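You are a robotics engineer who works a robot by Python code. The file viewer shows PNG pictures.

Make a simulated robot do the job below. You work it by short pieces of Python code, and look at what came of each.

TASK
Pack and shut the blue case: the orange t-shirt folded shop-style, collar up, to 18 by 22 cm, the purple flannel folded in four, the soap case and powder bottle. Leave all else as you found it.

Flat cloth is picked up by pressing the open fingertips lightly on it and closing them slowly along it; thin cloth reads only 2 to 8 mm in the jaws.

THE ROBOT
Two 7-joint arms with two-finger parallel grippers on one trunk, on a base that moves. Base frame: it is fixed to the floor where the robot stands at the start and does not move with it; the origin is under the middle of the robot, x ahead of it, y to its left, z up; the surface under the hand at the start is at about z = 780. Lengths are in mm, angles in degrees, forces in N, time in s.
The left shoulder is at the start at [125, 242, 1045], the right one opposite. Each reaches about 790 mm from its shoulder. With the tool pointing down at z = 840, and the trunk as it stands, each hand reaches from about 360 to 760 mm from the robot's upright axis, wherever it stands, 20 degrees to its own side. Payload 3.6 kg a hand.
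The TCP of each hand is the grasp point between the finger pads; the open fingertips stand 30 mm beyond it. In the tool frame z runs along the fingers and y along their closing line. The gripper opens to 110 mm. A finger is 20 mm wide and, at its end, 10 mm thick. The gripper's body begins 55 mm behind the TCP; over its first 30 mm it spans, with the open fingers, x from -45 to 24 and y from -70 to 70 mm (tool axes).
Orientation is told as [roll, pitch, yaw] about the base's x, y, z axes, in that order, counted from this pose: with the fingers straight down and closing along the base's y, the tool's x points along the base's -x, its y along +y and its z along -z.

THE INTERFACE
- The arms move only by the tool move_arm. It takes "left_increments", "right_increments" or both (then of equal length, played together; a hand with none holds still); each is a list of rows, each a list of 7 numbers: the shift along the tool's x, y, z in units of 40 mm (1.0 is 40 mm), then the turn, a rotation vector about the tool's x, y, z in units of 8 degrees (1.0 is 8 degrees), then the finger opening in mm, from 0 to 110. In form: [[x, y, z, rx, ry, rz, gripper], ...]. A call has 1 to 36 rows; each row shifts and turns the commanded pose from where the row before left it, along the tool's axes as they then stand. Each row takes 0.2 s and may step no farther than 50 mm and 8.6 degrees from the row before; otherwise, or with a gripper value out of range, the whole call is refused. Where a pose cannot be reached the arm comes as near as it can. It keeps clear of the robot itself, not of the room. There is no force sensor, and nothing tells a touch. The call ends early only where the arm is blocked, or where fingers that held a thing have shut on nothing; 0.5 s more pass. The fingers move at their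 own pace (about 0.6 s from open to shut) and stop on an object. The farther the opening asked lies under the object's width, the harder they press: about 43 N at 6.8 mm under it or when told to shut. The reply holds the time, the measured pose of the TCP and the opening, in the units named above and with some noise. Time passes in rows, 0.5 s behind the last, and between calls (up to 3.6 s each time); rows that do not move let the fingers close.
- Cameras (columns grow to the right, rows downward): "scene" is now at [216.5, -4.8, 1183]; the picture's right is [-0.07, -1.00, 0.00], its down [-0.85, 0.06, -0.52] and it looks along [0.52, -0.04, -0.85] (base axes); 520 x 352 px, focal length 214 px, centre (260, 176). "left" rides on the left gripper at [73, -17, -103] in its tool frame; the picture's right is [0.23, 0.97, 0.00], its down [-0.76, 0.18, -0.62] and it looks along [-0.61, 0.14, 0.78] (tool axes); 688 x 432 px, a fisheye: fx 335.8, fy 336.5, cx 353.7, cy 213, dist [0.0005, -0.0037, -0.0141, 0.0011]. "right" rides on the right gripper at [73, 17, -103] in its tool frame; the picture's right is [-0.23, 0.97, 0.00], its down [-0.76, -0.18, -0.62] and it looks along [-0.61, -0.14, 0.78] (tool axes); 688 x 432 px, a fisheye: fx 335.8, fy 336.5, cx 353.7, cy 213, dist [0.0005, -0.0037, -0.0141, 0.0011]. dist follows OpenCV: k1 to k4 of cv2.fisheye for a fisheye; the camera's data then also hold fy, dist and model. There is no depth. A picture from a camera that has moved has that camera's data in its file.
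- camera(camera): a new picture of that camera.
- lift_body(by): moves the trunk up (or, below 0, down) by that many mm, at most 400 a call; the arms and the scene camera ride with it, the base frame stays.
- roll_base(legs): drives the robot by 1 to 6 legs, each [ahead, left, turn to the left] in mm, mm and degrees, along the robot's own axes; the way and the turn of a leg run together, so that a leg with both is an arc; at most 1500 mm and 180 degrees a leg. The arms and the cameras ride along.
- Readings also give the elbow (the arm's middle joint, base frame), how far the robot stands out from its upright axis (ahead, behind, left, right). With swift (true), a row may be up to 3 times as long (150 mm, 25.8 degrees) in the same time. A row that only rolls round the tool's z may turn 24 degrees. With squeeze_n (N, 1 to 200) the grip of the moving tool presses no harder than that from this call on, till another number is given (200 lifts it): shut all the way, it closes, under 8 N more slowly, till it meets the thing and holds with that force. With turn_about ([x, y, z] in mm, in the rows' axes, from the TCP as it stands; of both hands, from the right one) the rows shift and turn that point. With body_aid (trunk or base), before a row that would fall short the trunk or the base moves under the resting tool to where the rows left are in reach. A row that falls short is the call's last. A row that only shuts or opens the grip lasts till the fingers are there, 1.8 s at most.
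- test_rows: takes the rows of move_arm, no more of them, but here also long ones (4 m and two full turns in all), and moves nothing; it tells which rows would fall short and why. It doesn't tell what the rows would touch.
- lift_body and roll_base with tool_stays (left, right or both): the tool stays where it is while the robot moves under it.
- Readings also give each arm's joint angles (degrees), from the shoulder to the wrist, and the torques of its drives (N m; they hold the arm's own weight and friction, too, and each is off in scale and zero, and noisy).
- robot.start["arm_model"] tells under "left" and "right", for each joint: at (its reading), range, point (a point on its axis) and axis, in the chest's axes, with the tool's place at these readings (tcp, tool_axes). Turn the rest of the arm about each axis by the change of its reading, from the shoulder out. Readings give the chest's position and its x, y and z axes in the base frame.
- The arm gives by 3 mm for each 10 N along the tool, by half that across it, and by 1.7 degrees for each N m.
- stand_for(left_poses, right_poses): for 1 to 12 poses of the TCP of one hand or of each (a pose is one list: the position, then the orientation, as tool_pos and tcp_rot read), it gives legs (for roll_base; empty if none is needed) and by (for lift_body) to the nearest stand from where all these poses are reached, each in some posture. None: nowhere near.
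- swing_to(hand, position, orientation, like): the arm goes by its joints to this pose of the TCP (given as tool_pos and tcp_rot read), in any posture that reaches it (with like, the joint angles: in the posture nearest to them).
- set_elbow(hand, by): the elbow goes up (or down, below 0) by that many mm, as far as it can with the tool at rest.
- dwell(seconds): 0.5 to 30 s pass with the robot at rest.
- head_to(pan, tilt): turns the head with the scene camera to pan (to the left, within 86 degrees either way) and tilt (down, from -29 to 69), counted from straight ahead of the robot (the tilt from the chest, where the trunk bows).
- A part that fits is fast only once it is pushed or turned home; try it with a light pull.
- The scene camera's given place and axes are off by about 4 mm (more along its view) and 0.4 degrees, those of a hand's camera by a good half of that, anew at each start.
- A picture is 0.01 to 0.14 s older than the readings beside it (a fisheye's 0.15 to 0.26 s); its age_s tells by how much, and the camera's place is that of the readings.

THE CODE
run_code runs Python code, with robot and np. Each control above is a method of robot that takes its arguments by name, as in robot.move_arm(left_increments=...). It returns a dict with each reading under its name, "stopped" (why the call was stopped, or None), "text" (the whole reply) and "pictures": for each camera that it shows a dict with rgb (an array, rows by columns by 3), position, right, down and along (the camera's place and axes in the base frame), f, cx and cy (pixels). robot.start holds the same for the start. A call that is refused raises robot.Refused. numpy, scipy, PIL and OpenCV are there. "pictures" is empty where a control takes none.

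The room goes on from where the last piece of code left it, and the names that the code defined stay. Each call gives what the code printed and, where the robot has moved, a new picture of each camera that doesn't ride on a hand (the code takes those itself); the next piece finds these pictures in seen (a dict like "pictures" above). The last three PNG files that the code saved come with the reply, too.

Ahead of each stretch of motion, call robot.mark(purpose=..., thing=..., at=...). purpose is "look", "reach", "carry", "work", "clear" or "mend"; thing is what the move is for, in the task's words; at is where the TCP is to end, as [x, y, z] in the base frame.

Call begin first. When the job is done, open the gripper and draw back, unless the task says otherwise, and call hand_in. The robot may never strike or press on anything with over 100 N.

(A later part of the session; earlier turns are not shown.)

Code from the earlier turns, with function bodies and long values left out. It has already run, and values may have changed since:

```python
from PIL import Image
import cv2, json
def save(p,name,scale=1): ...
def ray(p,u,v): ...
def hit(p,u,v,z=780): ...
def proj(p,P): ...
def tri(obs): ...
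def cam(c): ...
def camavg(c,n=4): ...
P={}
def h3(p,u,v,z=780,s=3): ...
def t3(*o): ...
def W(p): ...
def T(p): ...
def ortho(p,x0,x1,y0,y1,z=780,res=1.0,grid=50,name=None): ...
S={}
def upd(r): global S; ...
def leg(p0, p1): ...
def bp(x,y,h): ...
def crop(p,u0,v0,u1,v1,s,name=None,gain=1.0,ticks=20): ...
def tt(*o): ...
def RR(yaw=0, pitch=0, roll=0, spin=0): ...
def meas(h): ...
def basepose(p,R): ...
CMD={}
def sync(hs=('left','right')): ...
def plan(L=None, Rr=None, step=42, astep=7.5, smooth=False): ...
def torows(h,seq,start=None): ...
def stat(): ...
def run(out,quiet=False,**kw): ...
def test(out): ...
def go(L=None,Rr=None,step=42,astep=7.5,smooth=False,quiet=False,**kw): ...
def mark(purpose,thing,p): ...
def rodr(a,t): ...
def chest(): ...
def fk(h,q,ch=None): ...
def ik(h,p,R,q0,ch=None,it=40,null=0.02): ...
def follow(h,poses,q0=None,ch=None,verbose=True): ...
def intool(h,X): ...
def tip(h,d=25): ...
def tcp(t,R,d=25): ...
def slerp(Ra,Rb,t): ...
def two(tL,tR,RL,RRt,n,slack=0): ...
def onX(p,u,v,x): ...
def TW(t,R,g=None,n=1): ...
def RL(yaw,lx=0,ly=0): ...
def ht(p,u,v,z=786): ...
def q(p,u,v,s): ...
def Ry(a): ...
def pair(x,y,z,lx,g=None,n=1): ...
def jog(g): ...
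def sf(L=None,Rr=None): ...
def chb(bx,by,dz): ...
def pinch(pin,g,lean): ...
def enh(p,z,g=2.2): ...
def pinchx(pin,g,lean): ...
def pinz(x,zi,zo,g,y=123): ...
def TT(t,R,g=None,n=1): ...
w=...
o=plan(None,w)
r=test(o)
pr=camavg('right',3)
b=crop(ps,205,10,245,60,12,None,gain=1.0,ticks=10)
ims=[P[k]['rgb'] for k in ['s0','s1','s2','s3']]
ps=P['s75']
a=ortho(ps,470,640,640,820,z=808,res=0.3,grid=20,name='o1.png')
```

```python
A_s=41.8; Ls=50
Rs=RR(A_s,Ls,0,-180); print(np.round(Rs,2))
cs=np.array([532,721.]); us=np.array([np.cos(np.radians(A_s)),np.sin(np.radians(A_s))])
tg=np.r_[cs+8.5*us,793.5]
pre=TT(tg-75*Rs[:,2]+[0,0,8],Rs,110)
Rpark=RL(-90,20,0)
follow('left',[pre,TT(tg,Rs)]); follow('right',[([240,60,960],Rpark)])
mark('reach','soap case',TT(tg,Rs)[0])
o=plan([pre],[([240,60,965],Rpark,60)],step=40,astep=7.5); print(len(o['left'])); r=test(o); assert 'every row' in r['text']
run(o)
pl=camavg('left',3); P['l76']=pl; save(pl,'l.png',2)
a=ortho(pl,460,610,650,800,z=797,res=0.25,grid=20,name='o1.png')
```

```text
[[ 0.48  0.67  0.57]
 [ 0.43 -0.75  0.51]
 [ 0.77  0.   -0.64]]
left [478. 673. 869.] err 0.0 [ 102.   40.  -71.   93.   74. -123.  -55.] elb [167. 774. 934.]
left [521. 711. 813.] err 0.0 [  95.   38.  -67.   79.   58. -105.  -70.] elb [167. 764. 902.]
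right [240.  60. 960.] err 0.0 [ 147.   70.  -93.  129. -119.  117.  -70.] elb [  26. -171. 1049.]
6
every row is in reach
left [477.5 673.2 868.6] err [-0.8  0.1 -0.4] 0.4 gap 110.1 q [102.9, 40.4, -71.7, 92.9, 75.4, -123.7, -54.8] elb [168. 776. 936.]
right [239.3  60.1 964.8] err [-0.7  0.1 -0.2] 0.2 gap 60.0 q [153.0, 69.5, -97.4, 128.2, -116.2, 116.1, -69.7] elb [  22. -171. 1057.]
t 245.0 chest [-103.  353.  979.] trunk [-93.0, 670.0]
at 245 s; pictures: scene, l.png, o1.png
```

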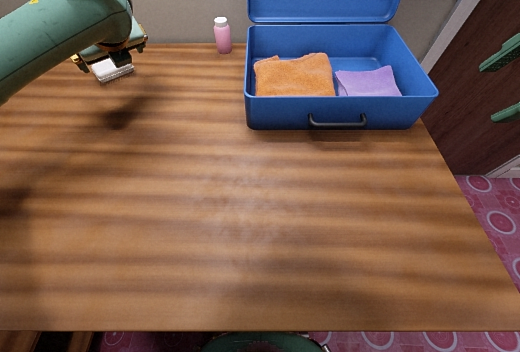

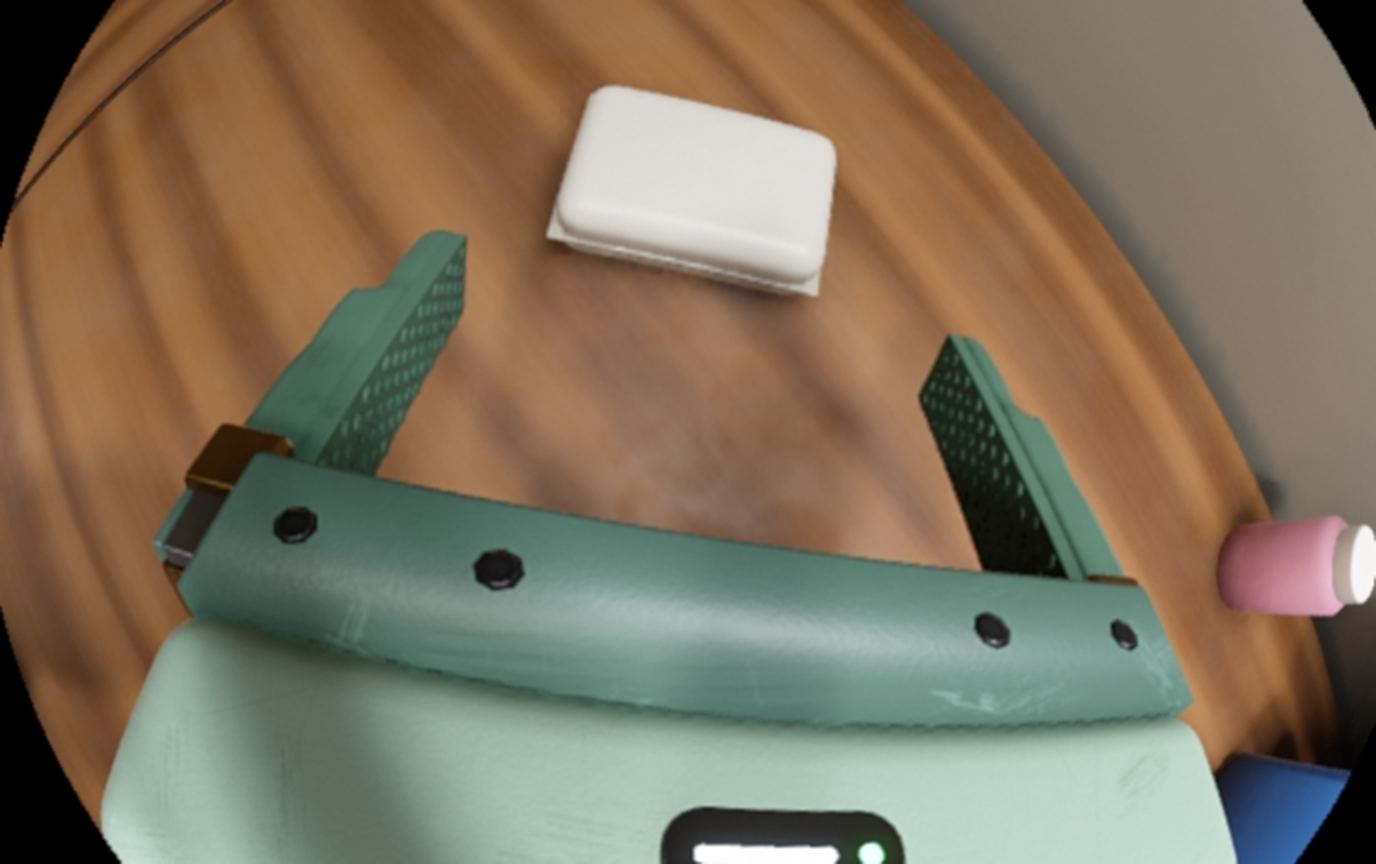

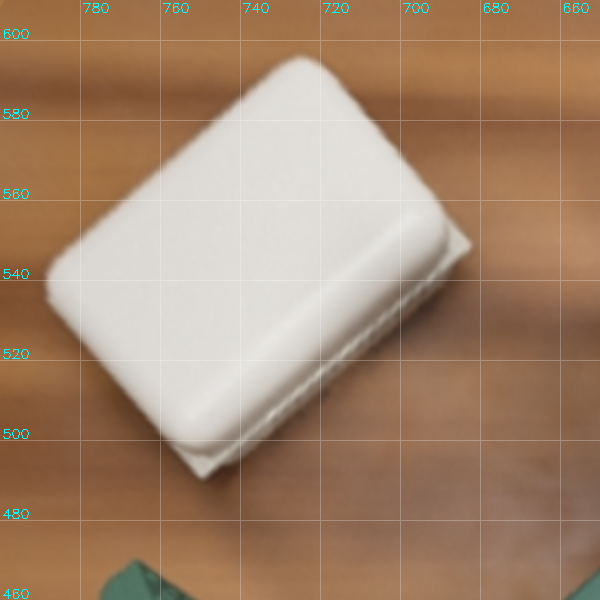

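```python
A_s=41.1; Rs=RR(A_s,Ls,0,-180)
cs=np.array([542.5,735.4]); us=np.array([np.cos(np.radians(A_s)),np.sin(np.radians(A_s))])
tg=np.r_[cs+8*us,794]
o=plan([TT(tg-40*Rs[:,2]+[0,0,3],Rs,110),TT(tg-12*Rs[:,2],Rs,110),TT(tg,Rs,110),TT(tg,Rs,110)],None,step=48); print(len(o['left'])); r=test(o); assert 'every row' in r['text']
run(o,quiet=True)
pl=cam('left'); P['l77']=pl; save(pl,'l.png',1.5); stat()
```

```text
5
every row is in reach
left [530.7 725.3 813.8] err [-0.6 -0.3  0.5] 0.3 gap 110.1 q [99.2, 39.1, -73.3, 75.9, 60.1, -99.3, -72.5] elb [168. 770. 918.]
right [239.3  59.8 964.7] err [-0.7 -0.2 -0.3] 0.1 gap 60.0 q [153.0, 69.3, -97.5, 128.1, -116.2, 116.2, -69.9] elb [  22. -171. 1057.]
t 246.2 chest [-104.  353.  979.] trunk [-93.0, 670.0]
at 246 s; pictures: scene, l.png
```

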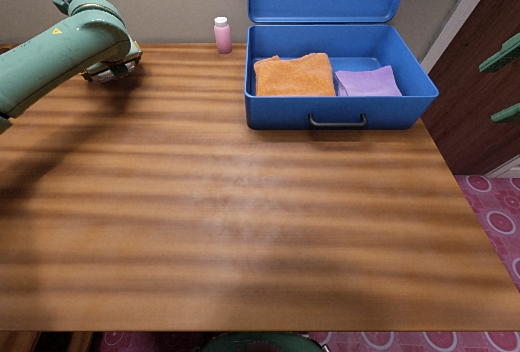

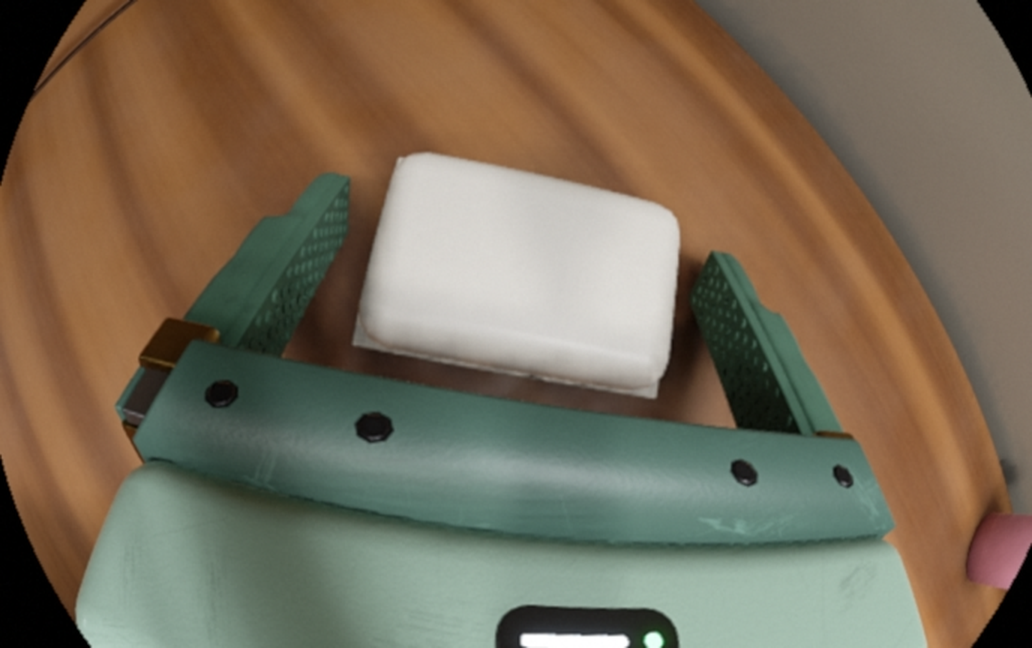

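```python
Rsp=RR(0,Ls,0,-180)
run(plan([(None,None,0)],None),quiet=True,squeeze_n=25); print(S['left_finger_gap'])
assert 78<S['left_finger_gap']<95
mark('carry','soap case',[545,112,819])
p=CMD['left'][0]
o=plan([(p+[-3,-3,22],Rs,0),(p+[-25,-50,80],RR(32,Ls,0,-180),0),([485,540,925],RR(14,Ls,0,-180),0),([480,400,930],Rsp,0)],None,step=46,smooth=1); print(len(o['left'])); r=test(o); assert 'every row' in r['text']
run(o)
pl=camavg('left',3); P['l78']=pl; save(pl,'l.png',2)
print(tt(q(P['l76'],546,236,2),q(P['l77'],352,343,1.5)),tt(q(P['l76'],818,296,2),q(P['l77'],657,397,1.5)))
```

```text
84.6
11
every row is in reach
STOPPED: stopped in row 4 (left hand): the held thing left the tool; the commanded pose is now the measured one
clock: 249.2
left_tool_pos: [1128.2, -150.2, 899.1]
left_tcp_rot: [0.0, 50.2, 139.8]
left_finger_gap: 61.8
left_joint angles: [104.7, 39.3, -68.9, 91.5, 71.3, -111.6, -73.3]
left_joint torques: [15.71, -0.47, 6.66, 0.01, -0.3, -0.09, -0.12]
left_elbow: [1122.8, 203.1, 944.9]
right_tool_pos: [486.7, -122.5, 964.5]
right_tcp_rot: [19.9, 0.0, -158.5]
right_finger_gap: 60.0
right_joint angles: [153.0, 69.3, -97.5, 128.1, -116.2, 116.2, -69.9]
right_joint torques: [6.53, -5.55, 4.17, -2.21, -0.26, -0.36, 0.1]
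right_elbow: [192.8, -5.0, 1057.0]
left joints allow a turn about the tool's z of: [100.0, -320.0]
trunk travel left (down, up): [-93.0, 670.0]
robot x, y, heading: [581.8, 434.4, -68.4]
stands out: [790.0, 320.0, 490.0, 590.0]
chest position: [633.1, 304.3, 979.0]
chest axes: [[0.3396, -0.8564, -0.389], [0.9296, 0.3686, 0.0001], [0.1433, -0.3617, 0.9212]]
head pan, tilt: [-0.1, 57.9]
stopped in row 4 (left hand): the held thing left the tool; the commanded pose is now the measured one
left [501.2 646.1 899.1] err [ 21.2 246.1 -30.9] 28.2 gap 61.8 q [104.7, 39.3, -68.9, 91.5, 71.3, -111.6, -73.3] elb [171. 771. 945.]
right [239.3  59.8 964.5] err [-0.7 -0.2 -0.5] 0.1 gap 60.0 q [153.0, 69.3, -97.5, 128.1, -116.2, 116.2, -69.9] elb [  22. -170. 1057.]
t 249.2 chest [-104.  353.  979.] trunk [-93.0, 670.0]
Traceback (most recent call last):
  File "code127", line 7, in <module>
    run(o)
    ~~~^^^
  File "code8", line 59, in run
    print(r['text']); stat(); sync(list(out)); raise RuntimeError('move ended short')
                                               ^^^^^^^^^^^^^^^^^^^^^^^^^^^^^^^^^^^^^^
RuntimeError: move ended short
at 250 s; pictures: scene
```

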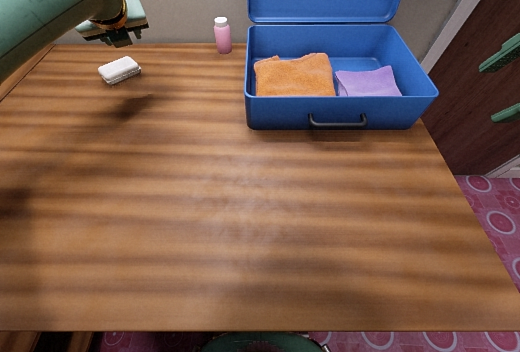

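```python
pl=camavg('left',3); P['l79']=pl; save(pl,'l.png',2)
a=ortho(pl,440,620,620,800,z=797,res=0.25,grid=20,name='o1.png')
ps=camavg('scene',8); P['s79']=ps
crop(ps,85,45,150,95,12,'c.png',gain=1.0,ticks=10)
print(tt(q(P['l76'],546,236,2),q(P['l77'],352,343,1.5)),tt(q(P['l76'],818,296,2),q(P['l77'],657,397,1.5)),tt(q(P['l76'],590,92,2),q(P['l77'],398,157,1.5)))
```

```text
(array([488.2, 745.6, 806.5]), [0.1, 0.1]) (array([544.3, 681.4, 804.5]), [0.6, 0.6]) (array([526.6, 776.6, 816.2]), [0.2, 0.2])
at 251 s; pictures: l.png, o1.png, c.png
```

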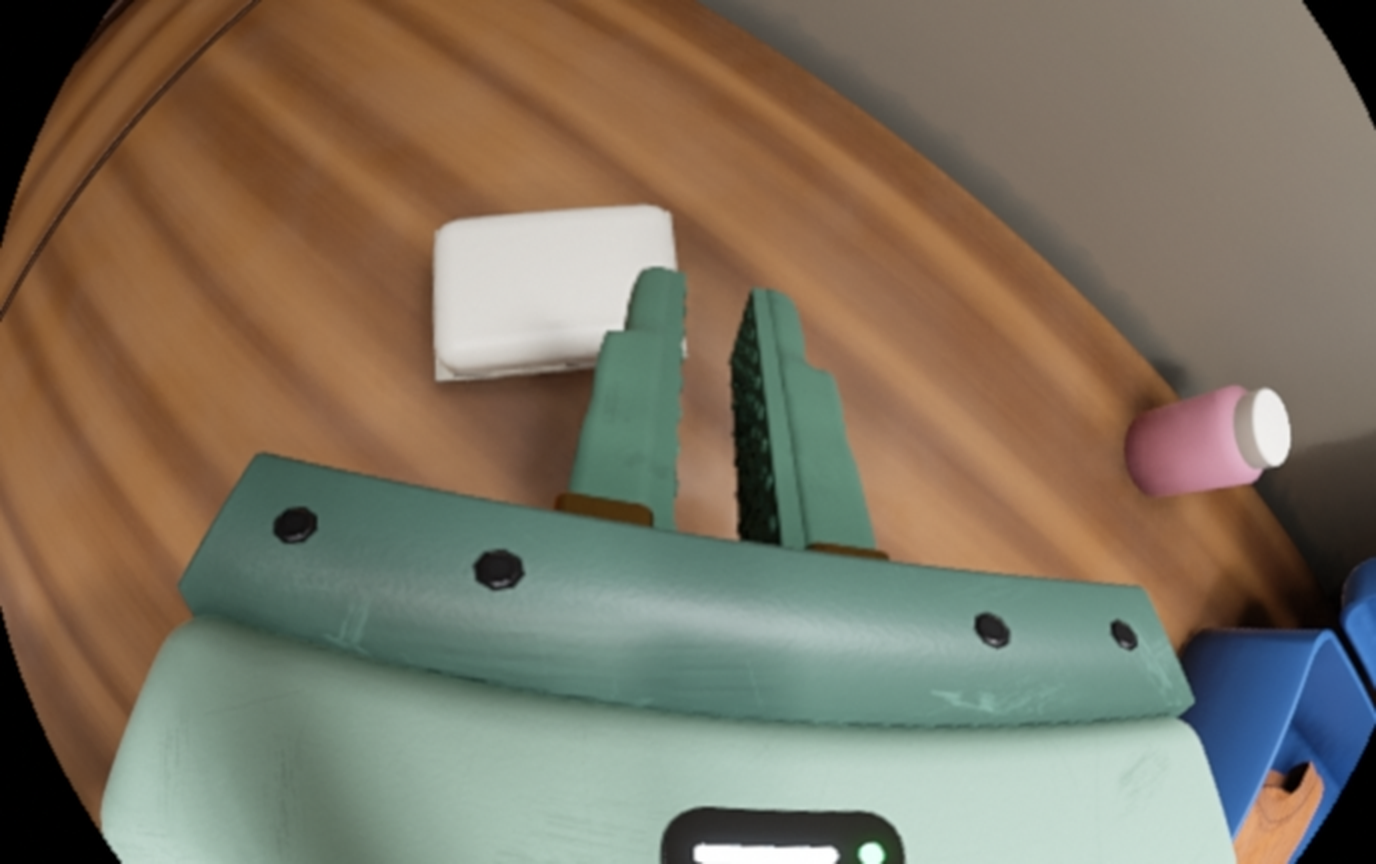

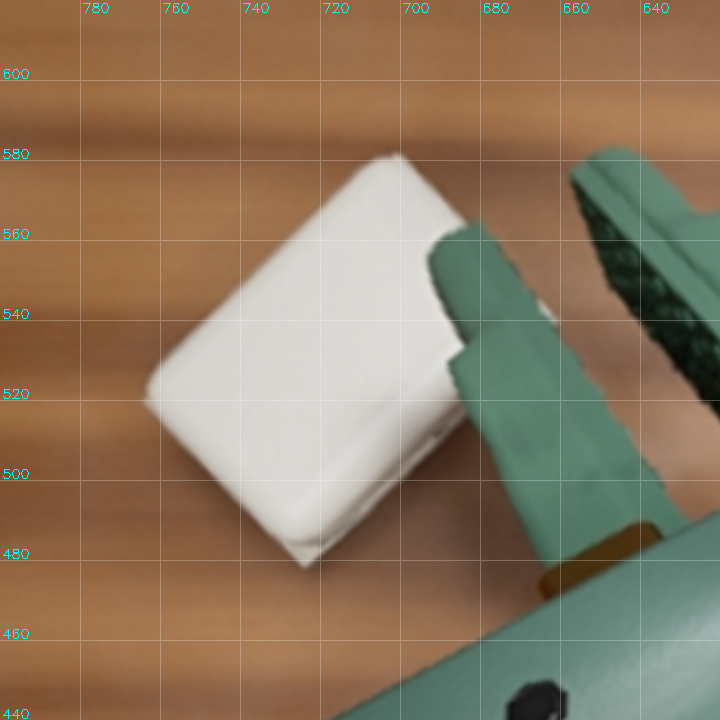

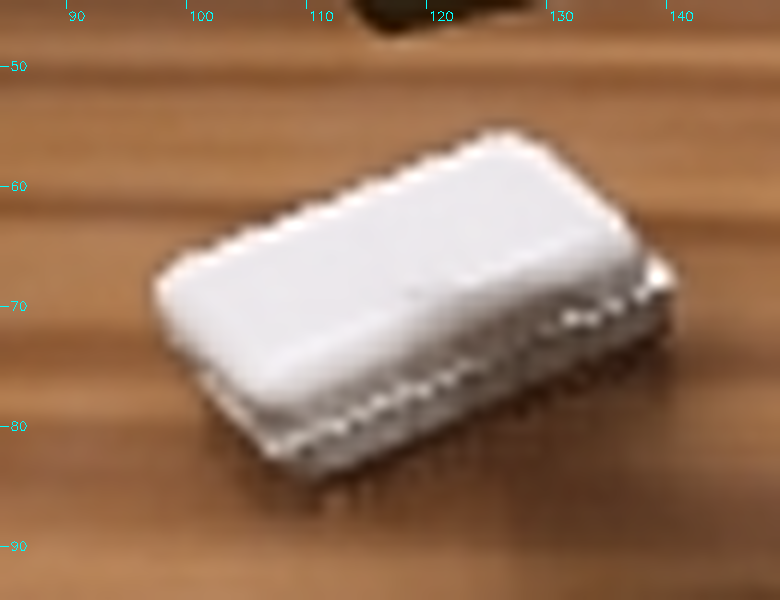

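```python
def sweep(a,b,box,zs,mask=None):
    out=[]
    for z in zs:
        A_=ortho(a,*box,z=z,res=0.5,grid=0).astype(np.float32).mean(2); B_=ortho(b,*box,z=z,res=0.5,grid=0).astype(np.float32).mean(2)
        f=lambda im:(cv2.GaussianBlur(im,(0,0),2)/(cv2.GaussianBlur(im,(0,0),14)+1)-1)[20:-20,20:-20]
        A_,B_=f(A_),f(B_); out.append(float((A_*B_).sum()/np.sqrt((A_**2).sum()*(B_**2).sum())))
    i=int(np.argmax(out)); return zs[i],round(out[i],2)
zs=np.arange(765,805,1.)
for k1,k2 in [('l76','l79'),('l77','l79'),('l76','l77'),('l64','l76')]:
    print(k1,k2,np.round(T(P[k1]['position'])),np.round(T(P[k2]['position'])),[sweep(P[k1],P[k2],bx,zs) for bx in [(605,675,640,740),(590,675,600,680)]])
# old place of the band corners from three hand views
crop(P['l64'],500,0,570,30,12,'c.png',ticks=10)
crop(P['l76'],265,35,430,160,7,'a.png',ticks=10);crop(P['l77'],225,90,465,275,5,'b.png',ticks=10);
```

```text
l76 l79 [444. 665. 991.] [ 465.  645. 1021.] [(np.float64(803.0), 0.99), (np.float64(800.0), 0.99)]
l77 l79 [496. 718. 936.] [ 465.  645. 1021.] [(np.float64(790.0), 0.99), (np.float64(795.0), 0.81)]
l76 l77 [444. 665. 991.] [496. 718. 936.] [(np.float64(787.0), 0.78), (np.float64(802.0), 0.73)]
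l64 l76 [ 333.  772. 1040.] [444. 665. 991.] [(np.float64(779.0), 0.53), (np.float64(774.0), 0.19)]
at 251 s; pictures: c.png, a.png, b.png
```

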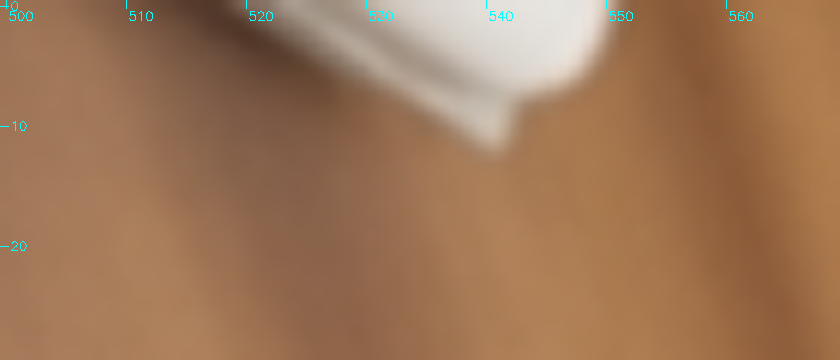

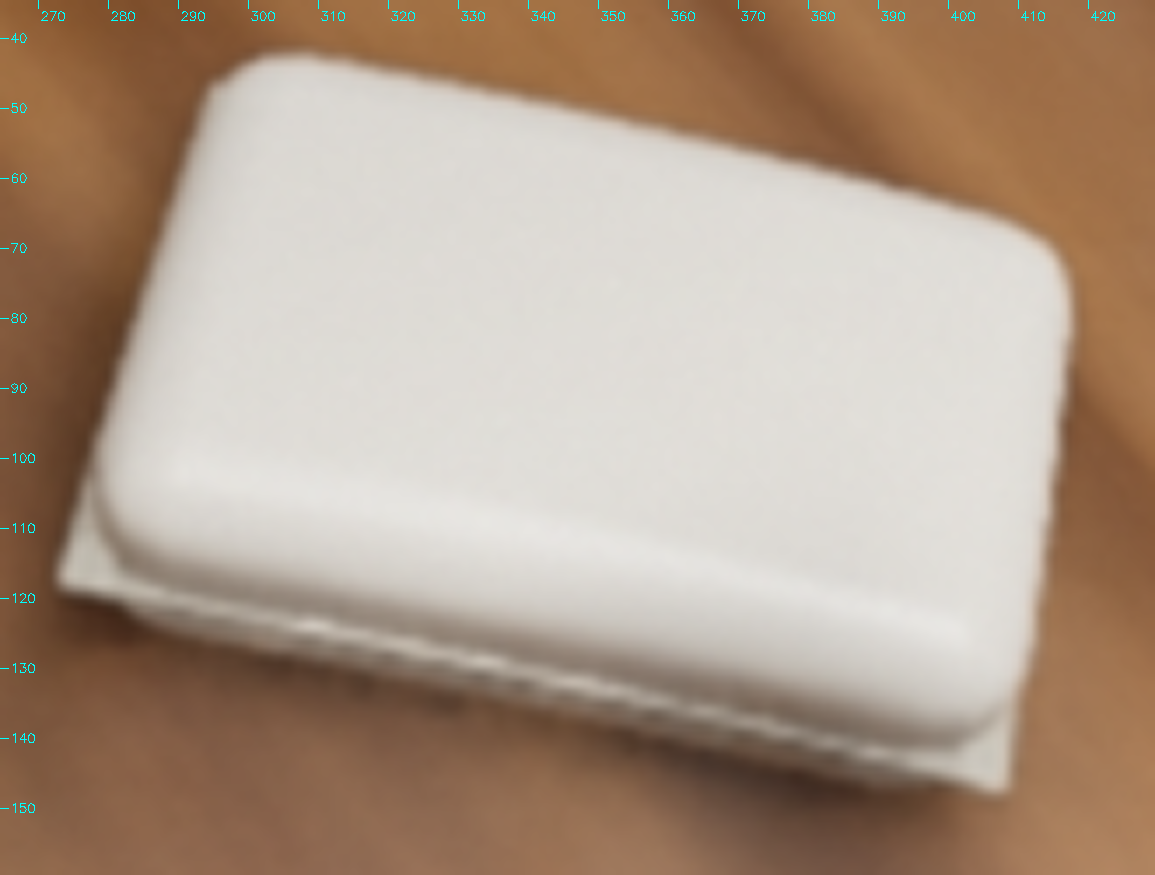

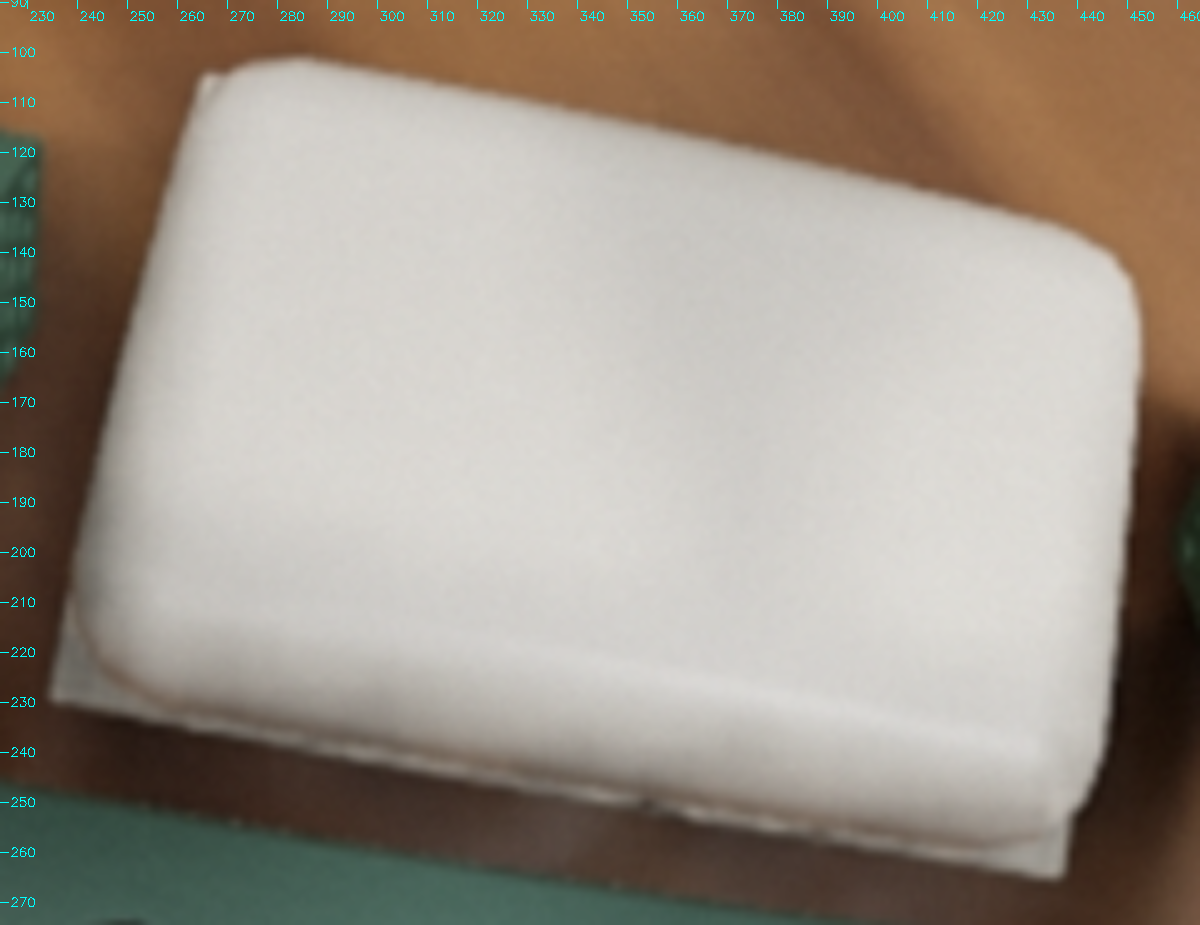

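```python
print('band right corner',tt((P['l64'],541.3,12.5),(P['l76'],408.7,148),(P['l77'],437,265.3)))
print(tt((P['l64'],541.3,12.5),(P['l76'],408.7,148)),tt((P['l64'],541.3,12.5),(P['l77'],437,265.3)))
for z in (795,800,805):
    print(z,[ht(P['l77'],u,v,z)[:2] for u,v in [(233.8,229.7),(437,265.3),(264.8,104)]],[ht(P['l76'],u,v,z)[:2] for u,v in [(272.3,118.3),(408.7,148),(294.3,46.7)]])
print('cap',tt((P['l64'],665,162.3),q(P['l79'],1271,427,2)),tt((P['l64'],665,162.3),q(P['l79'],1271,427,2),q(P['l76'],1363,563,2)),tt((P['s75'],220.5,20.3),(P['l64'],665,162.3)))
crop(P['l79'],555,180,655,260,9,'c.png',ticks=10);
```

```text
band right corner (array([546.2, 680.4, 797.2]), [2.0, 2.5, 0.8])
(array([547.6, 680.6, 795.4]), [2.2, 2.2]) (array([547.4, 678.7, 792.7]), [0.2, 0.2])
795 [array([487. , 747.9]), array([546.6, 679.1]), array([532.2, 787.1])] [array([490.5, 750.6]), array([549.9, 681.9]), array([535.8, 789.8])]
800 [array([487.4, 746.8]), array([544.8, 680.5]), array([530.9, 784.6])] [array([489.3, 748.4]), array([547.2, 681.4]), array([533.4, 786.6])]
805 [array([487.7, 745.7]), array([543. , 681.8]), array([529.6, 782.2])] [array([488.1, 746.2]), array([544.5, 681. ]), array([531.1, 783.4])]
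cap (array([671.1, 441. , 848.8]), [0.8, 0.8]) (array([666.5, 446. , 853.2]), [1.6, 1.1, 1.9]) (array([657. , 455.4, 855. ]), [1.9, 1.9])
at 251 s; pictures: c.png
```

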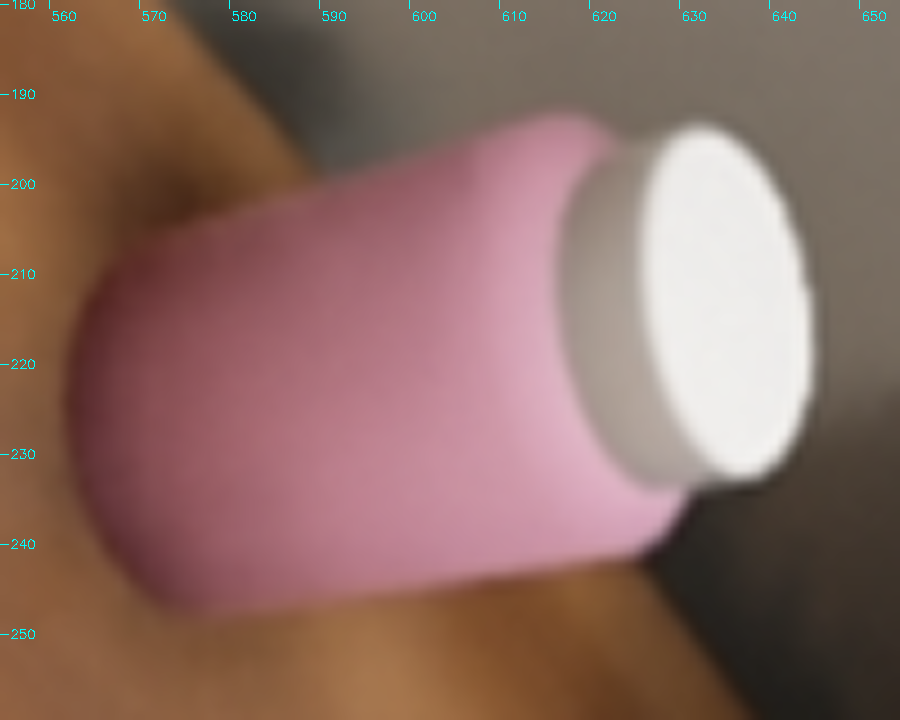

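```python
c4=np.array([ht(P['l79'],(u+.5)/2-.5,(v+.5)/2-.5,800)[:2] for u,v in [(436,380),(434,233),(686,356),(670,211)]]); print(c4)
cs=c4.mean(0); d=(c4[2]-c4[0]+c4[3]-c4[1])/2; A_s=np.degrees(np.arctan2(d[1],d[0]))+90; print(cs,np.linalg.norm(d),A_s,np.linalg.norm(c4[1]-c4[0]))
Ls=58; Rs=RR(A_s,Ls,0,-180); us=np.array([np.cos(np.radians(A_s)),np.sin(np.radians(A_s))])
tg=np.r_[cs+20*us,793.5]
mark('mend','soap case',TT(tg,Rs)[0])
w=[TT(np.r_[cs-18*us,846],Rs,110,3),TT(np.r_[cs-5*us,818],Rs,110,1)]
o=plan(w,None); print(len(o['left']),[x[2] for x in o['left']])
o['left']=[(a,b,110) for a,b,c in o['left']]
r=test(o); assert 'every row' in r['text']
o1={'left':o['left'][:3]}
run(o1,squeeze_n=200)
pl=camavg('left',3); P['l80']=pl; save(pl,'l.png',2)
a=ortho(pl,450,610,630,790,z=800,res=0.25,grid=20,name='o1.png')
```

```text
[[478.1 722.8]
 [518.1 762.1]
 [539.  660.6]
 [580.5 699.8]]
[528.925 711.325] 87.61155745676479 44.722540766877465 56.0757523355684
4 [36.666666666666664, 73.33333333333333, 110.0, 110]
every row is in reach
left [497.8 680.5 862.5] err [-0.3 -0.2  0.6] 0.3 gap 110.1 q [100.3, 37.8, -72.7, 89.1, 62.4, -120.8, -54.7] elb [173. 764. 923.]
right [239.2  59.7 964.7] err [-0.8 -0.3 -0.3] 0.1 gap 60.0 q [153.0, 69.3, -97.5, 128.1, -116.2, 116.2, -69.9] elb [  22. -171. 1057.]
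t 252.1 chest [-104.  353.  979.] trunk [-93.0, 670.0]
at 252 s; pictures: scene, l.png, o1.png
```

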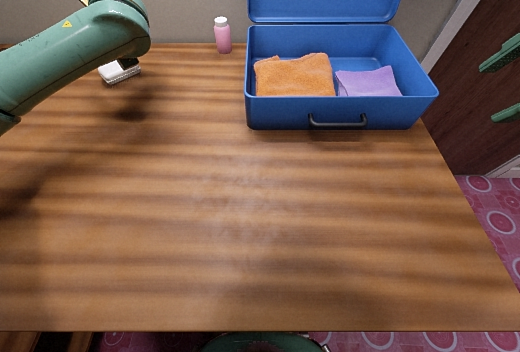

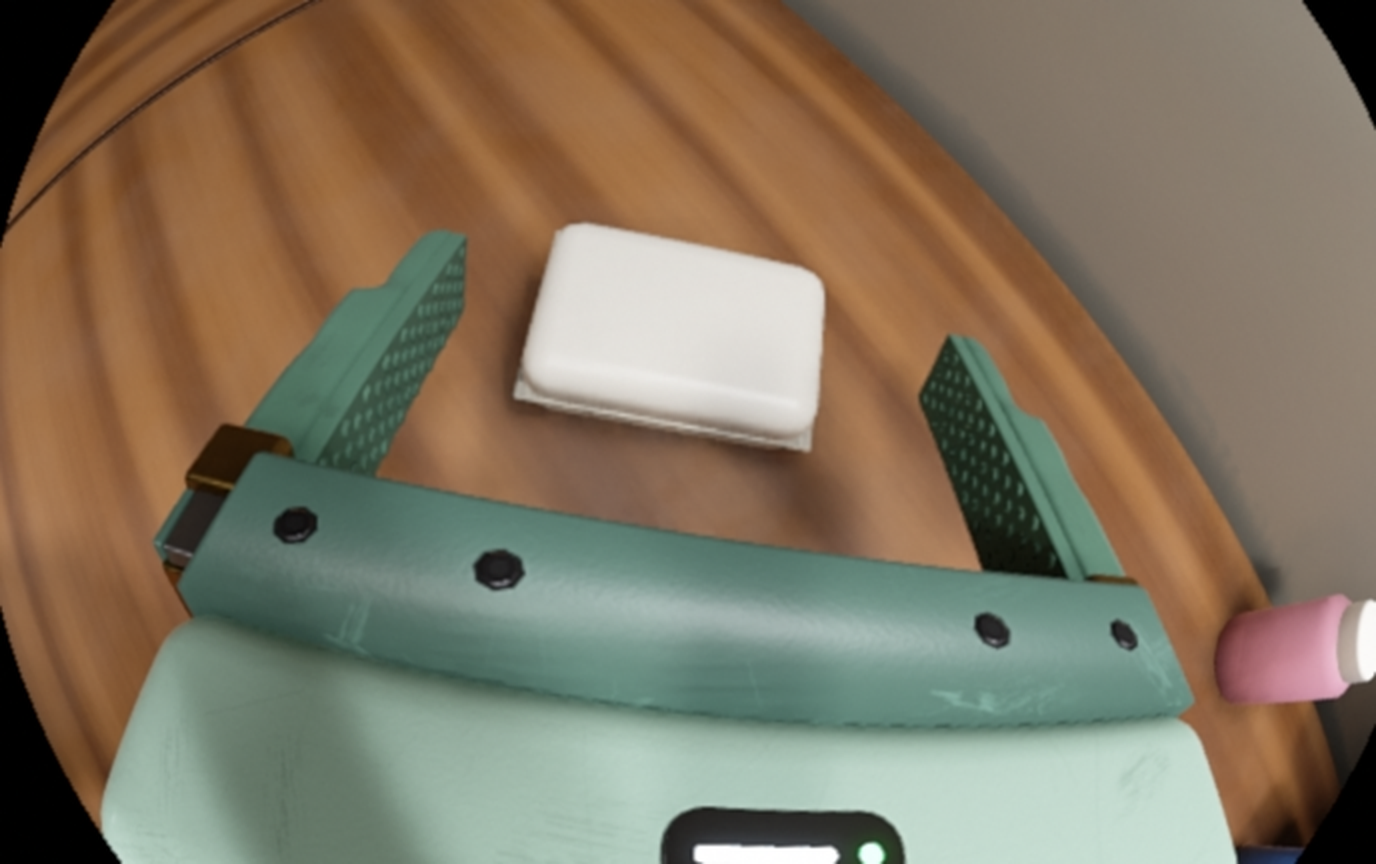

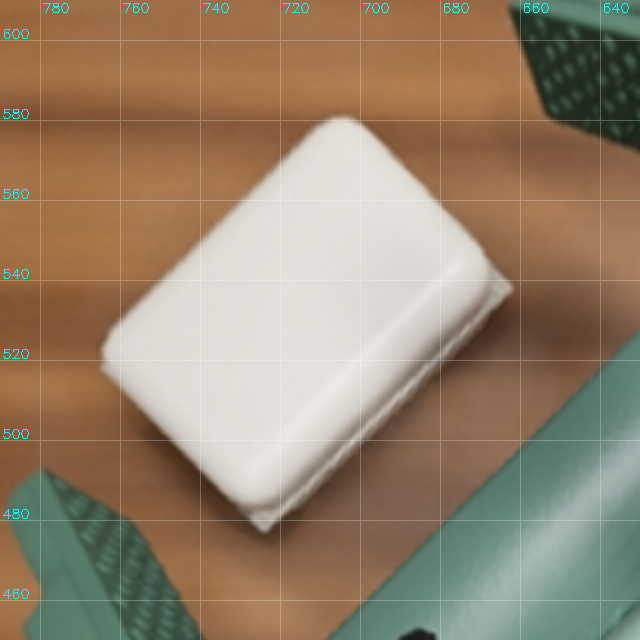

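```python
cs=np.array([528.2,712.8]); tg=np.r_[cs+19*us,793.5]
run(plan([TT(np.r_[cs+2*us,818],Rs,110,1),TT(tg+[0,0,5],Rs,110,1),TT(tg,Rs,110,1)],None))
run(plan([(None,None,0)],None),quiet=True); print(S['left_finger_gap'])
pl=cam('left'); P['l81']=pl
p=CMD['left'][0]
run(plan([(p+[0,0,6],Rs,0),(p+[0,0,16],Rs,0)],None))
pl=cam('left'); P['l82']=pl
Image.fromarray(np.vstack([P['l81']['rgb'],P['l82']['rgb']])).resize((1032,1296),Image.LANCZOS).save('l.png')
```

```text
left [523.4 708.4 810. ] err [-0.2  0.1  0.6] 0.3 gap 109.8 q [97.3, 37.5, -76.0, 80.0, 52.5, -105.2, -61.0] elb [171. 763. 907.]
right [239.1  59.7 964.8] err [-0.9 -0.3 -0.2] 0.1 gap 60.0 q [153.0, 69.4, -97.5, 128.1, -116.2, 116.2, -69.9] elb [  22. -171. 1057.]
t 253.1 chest [-104.  353.  979.] trunk [-93.0, 670.0]
84.6
left [523.1 709.  825.4] err [-0.5  0.7  0. ] 0.2 gap 84.6 q [98.4, 37.6, -74.9, 80.5, 54.2, -107.3, -61.6] elb [172. 763. 913.]
right [239.4  59.8 964.6] err [-0.6 -0.2 -0.4] 0.1 gap 60.0 q [153.0, 69.3, -97.5, 128.1, -116.2, 116.2, -69.9] elb [  22. -171. 1057.]
t 255.5 chest [-103.  353.  979.] trunk [-93.0, 670.0]
at 256 s; pictures: scene, l.png
```

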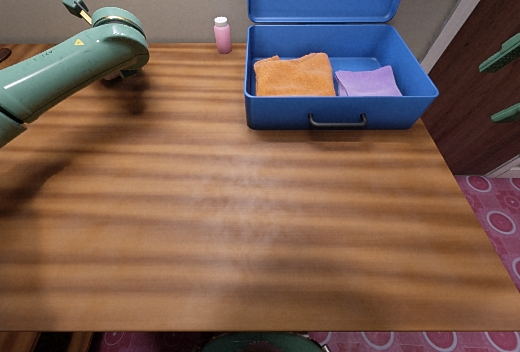

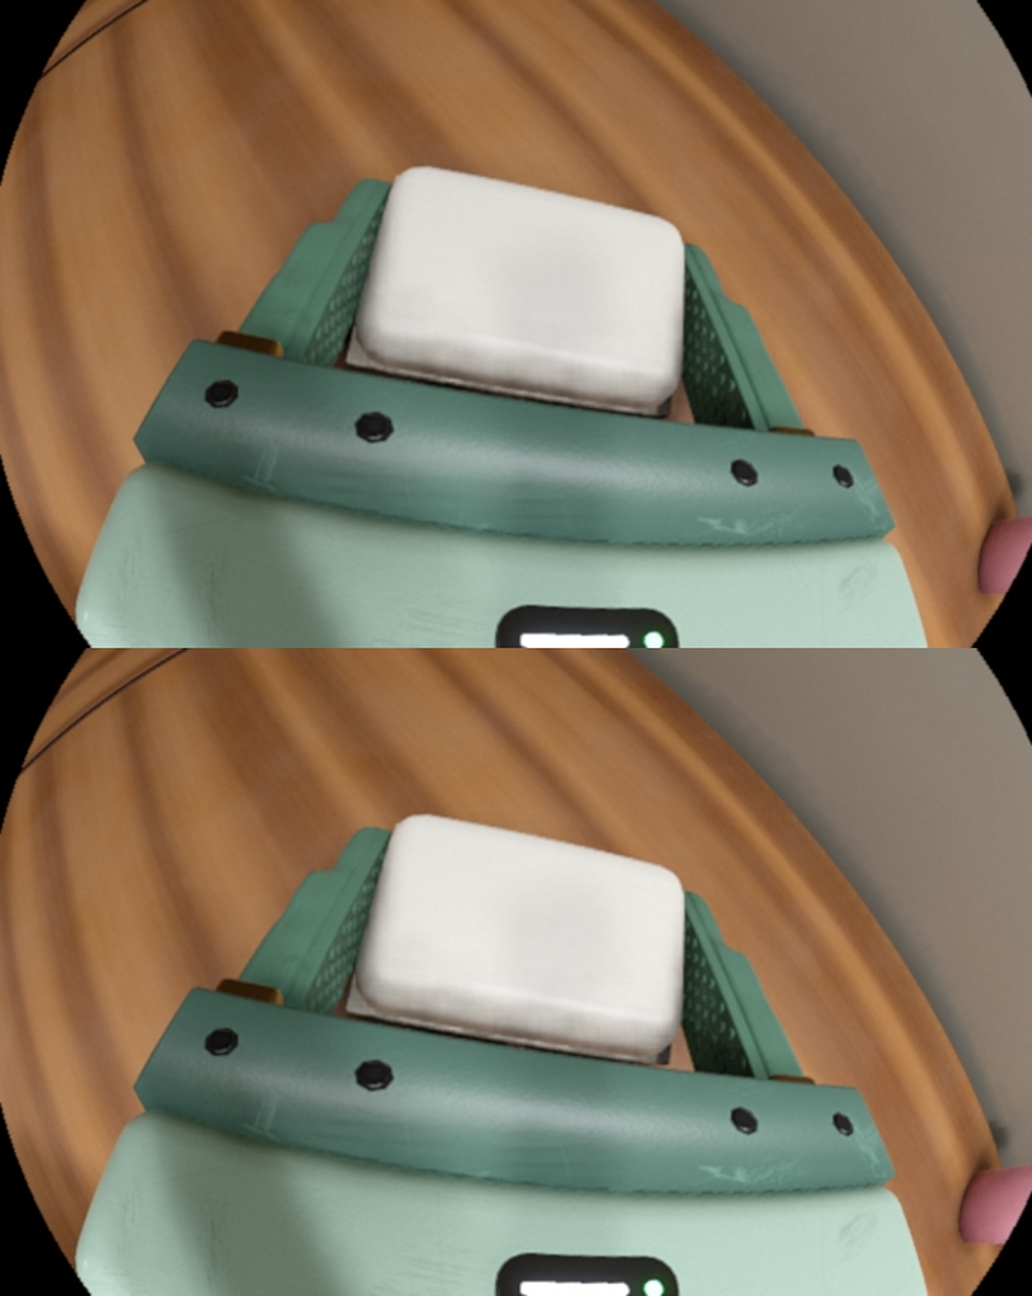

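```python
mark('carry','soap case',[552,113,816])
upd(robot.roll_base(legs=[[0,-155,0]])); sync(); stat()
print(T([S['robot x, y, heading'][0],S['robot x, y, heading'][1],0]),S['robot x, y, heading'])
pl=cam('left'); P['l83']=pl; save(pl,'l.png',1.5)
Rsp=RR(0,56,0,-180)
follow('left',[([500,470,900],RR(25,58,0,-180)),([490,300,915],RR(5,57,0,-180)),([510,130,900],Rsp),TT([578,113,800],Rsp)])
```

```text
left [523.1 553.4 825.1] err [0. 0. 0.] 0.0 gap 84.6 q [98.3, 37.6, -74.9, 80.5, 54.2, -107.4, -61.6] elb [172. 607. 913.]
right [239.6 -95.8 964.5] err [0. 0. 0.] 0.0 gap 60.0 q [153.0, 69.3, -97.5, 128.1, -116.2, 116.2, -69.9] elb [  21. -326. 1057.]
t 257.3 chest [-103.  197.  979.] trunk [-93.0, 670.0]
[-245.39259045  199.22534115    0.        ] [437.9, 379.5, -68.3]
left [500. 470. 900.] err 0.0 [ 104.   40.  -72.   97.   62. -108.  -71.] elb [170. 617. 939.]
left [490. 300. 915.] err 0.0 [ 106.   24.  -73.   96.   64. -104.  -78.] elb [210. 539. 947.]
left [510. 130. 900.] err 0.0 [110.  -5. -78.  65.  58. -94. -82.] elb [223. 385. 961.]
left [553. 113. 817.] err 0.0 [107. -15. -89.  40.  52. -70. -89.] elb [207. 332. 941.]
at 257 s; pictures: scene, l.png
```

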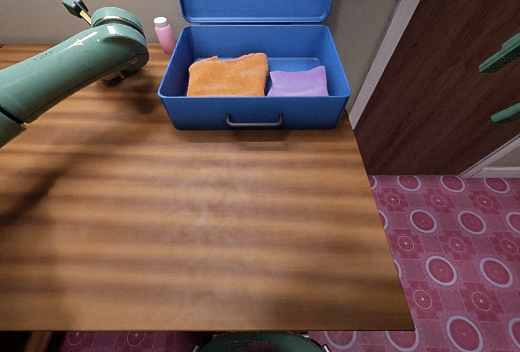

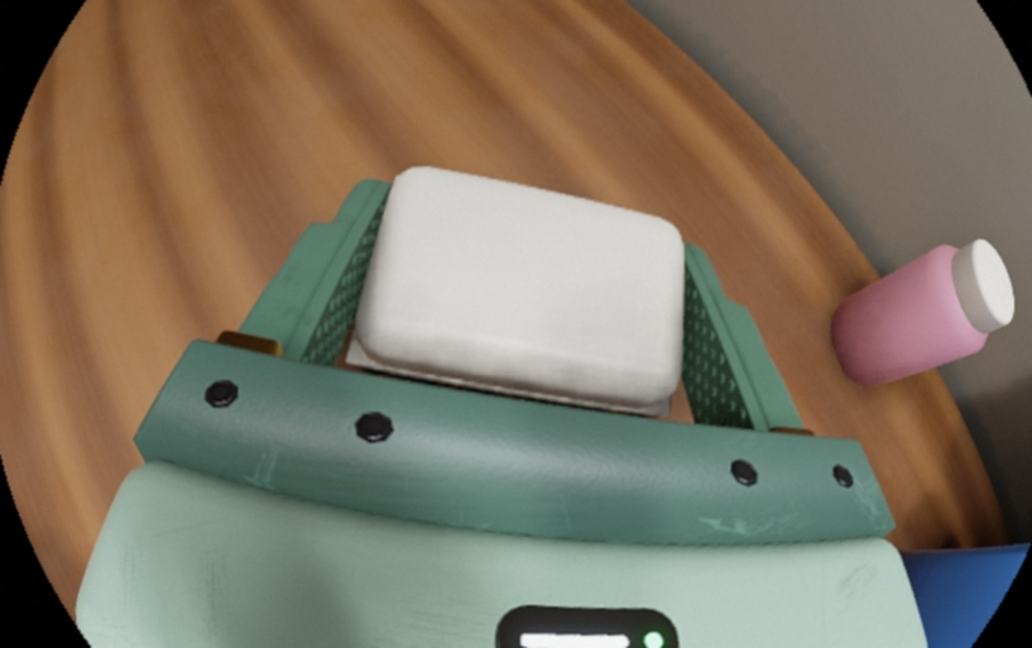

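```python
w=[([518,535,862],RR(38,58,0,-180),0),([508,480,900],RR(28,58,0,-180),0),([500,400,915],RR(16,58,0,-180),0),([505,250,912],RR(3,57,0,-180),0),([522,150,900],Rsp,0),([532,120,885],Rsp,0)]
o=plan(w,None,step=40,smooth=1); print(len(o['left'])); r=test(o); assert 'every row' in r['text']
run(o)
pl=camavg('left',3); P['l84']=pl; save(pl,'l.png',2)
a=ortho(pl,440,640,0,260,z=790,res=0.3,grid=20,name='o1.png')
ps=camavg('scene',3); crop(ps,150,0,370,140,5,'c.png',gain=1.1);
```

```text
15
every row is in reach
left [532.9 119.4 884.9] err [ 0.9 -0.6 -0.1] 0.3 gap 84.6 q [108.7, -9.5, -77.2, 54.3, 53.4, -86.6, -88.3] elb [217. 359. 955.]
right [239.6 -96.  964.2] err [ 0.  -0.2 -0.3] 0.0 gap 60.0 q [153.1, 69.3, -97.5, 128.0, -116.2, 116.3, -69.9] elb [  21. -326. 1057.]
t 261.0 chest [-103.  197.  978.] trunk [-93.0, 670.0]
at 261 s; pictures: scene, l.png, o1.png, c.png
```

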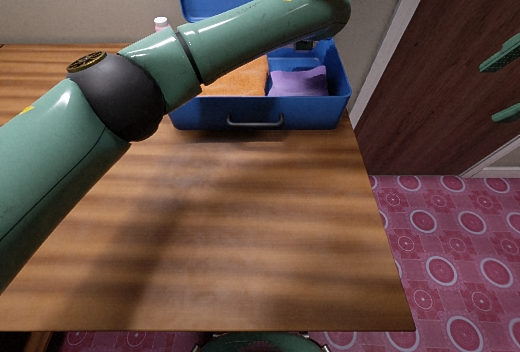

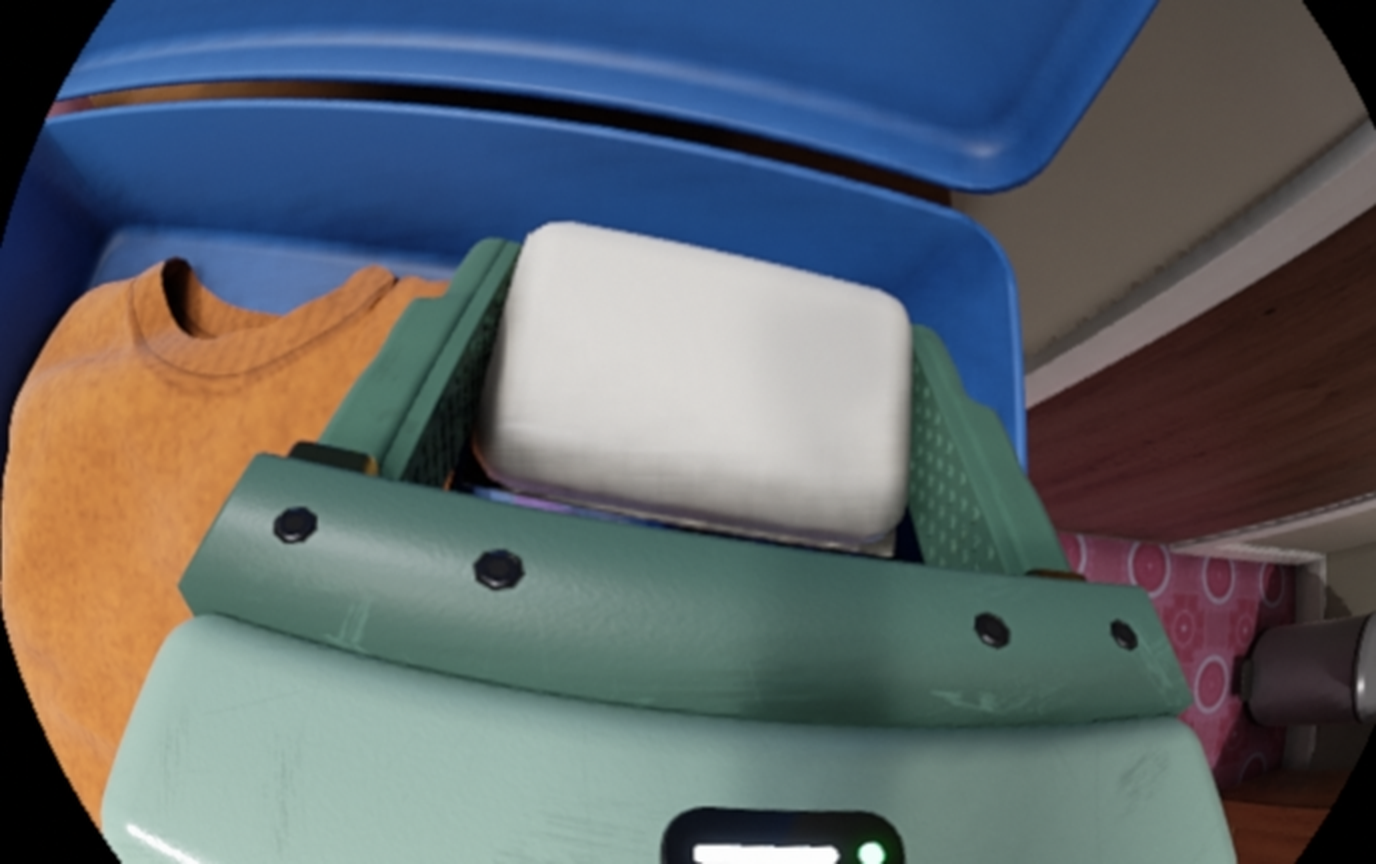

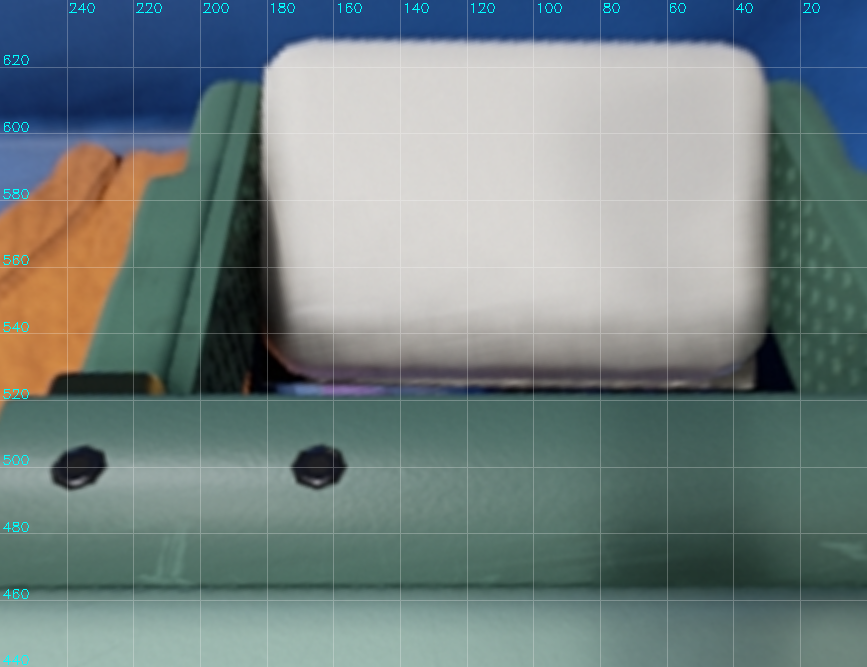

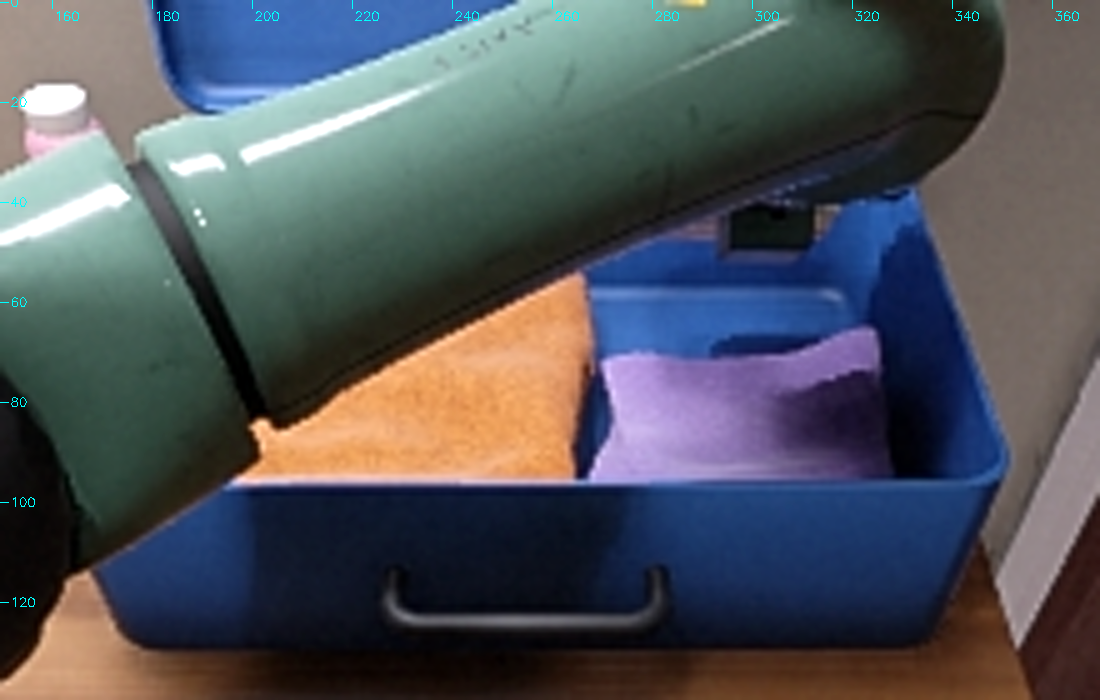

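```python
a=ortho(pl,480,660,-10,420,z=864,res=0.4,grid=20,name='o1.png')
print('shirt edge',ht(pl,226,238,800),'floor back',[ht(pl,u,v,790) for u,v in [(60,116),(150,120),(210,130)]])
crop(pl,440,80,540,260,6,'c.png',gain=1.5,ticks=10);
```

```text
shirt edge [524.7 182.7 800. ] floor back [array([598.6, 374. , 790. ]), array([603.2, 270.5, 790. ]), array([601.6, 217.6, 790. ])]
at 261 s; pictures: o1.png, c.png
```

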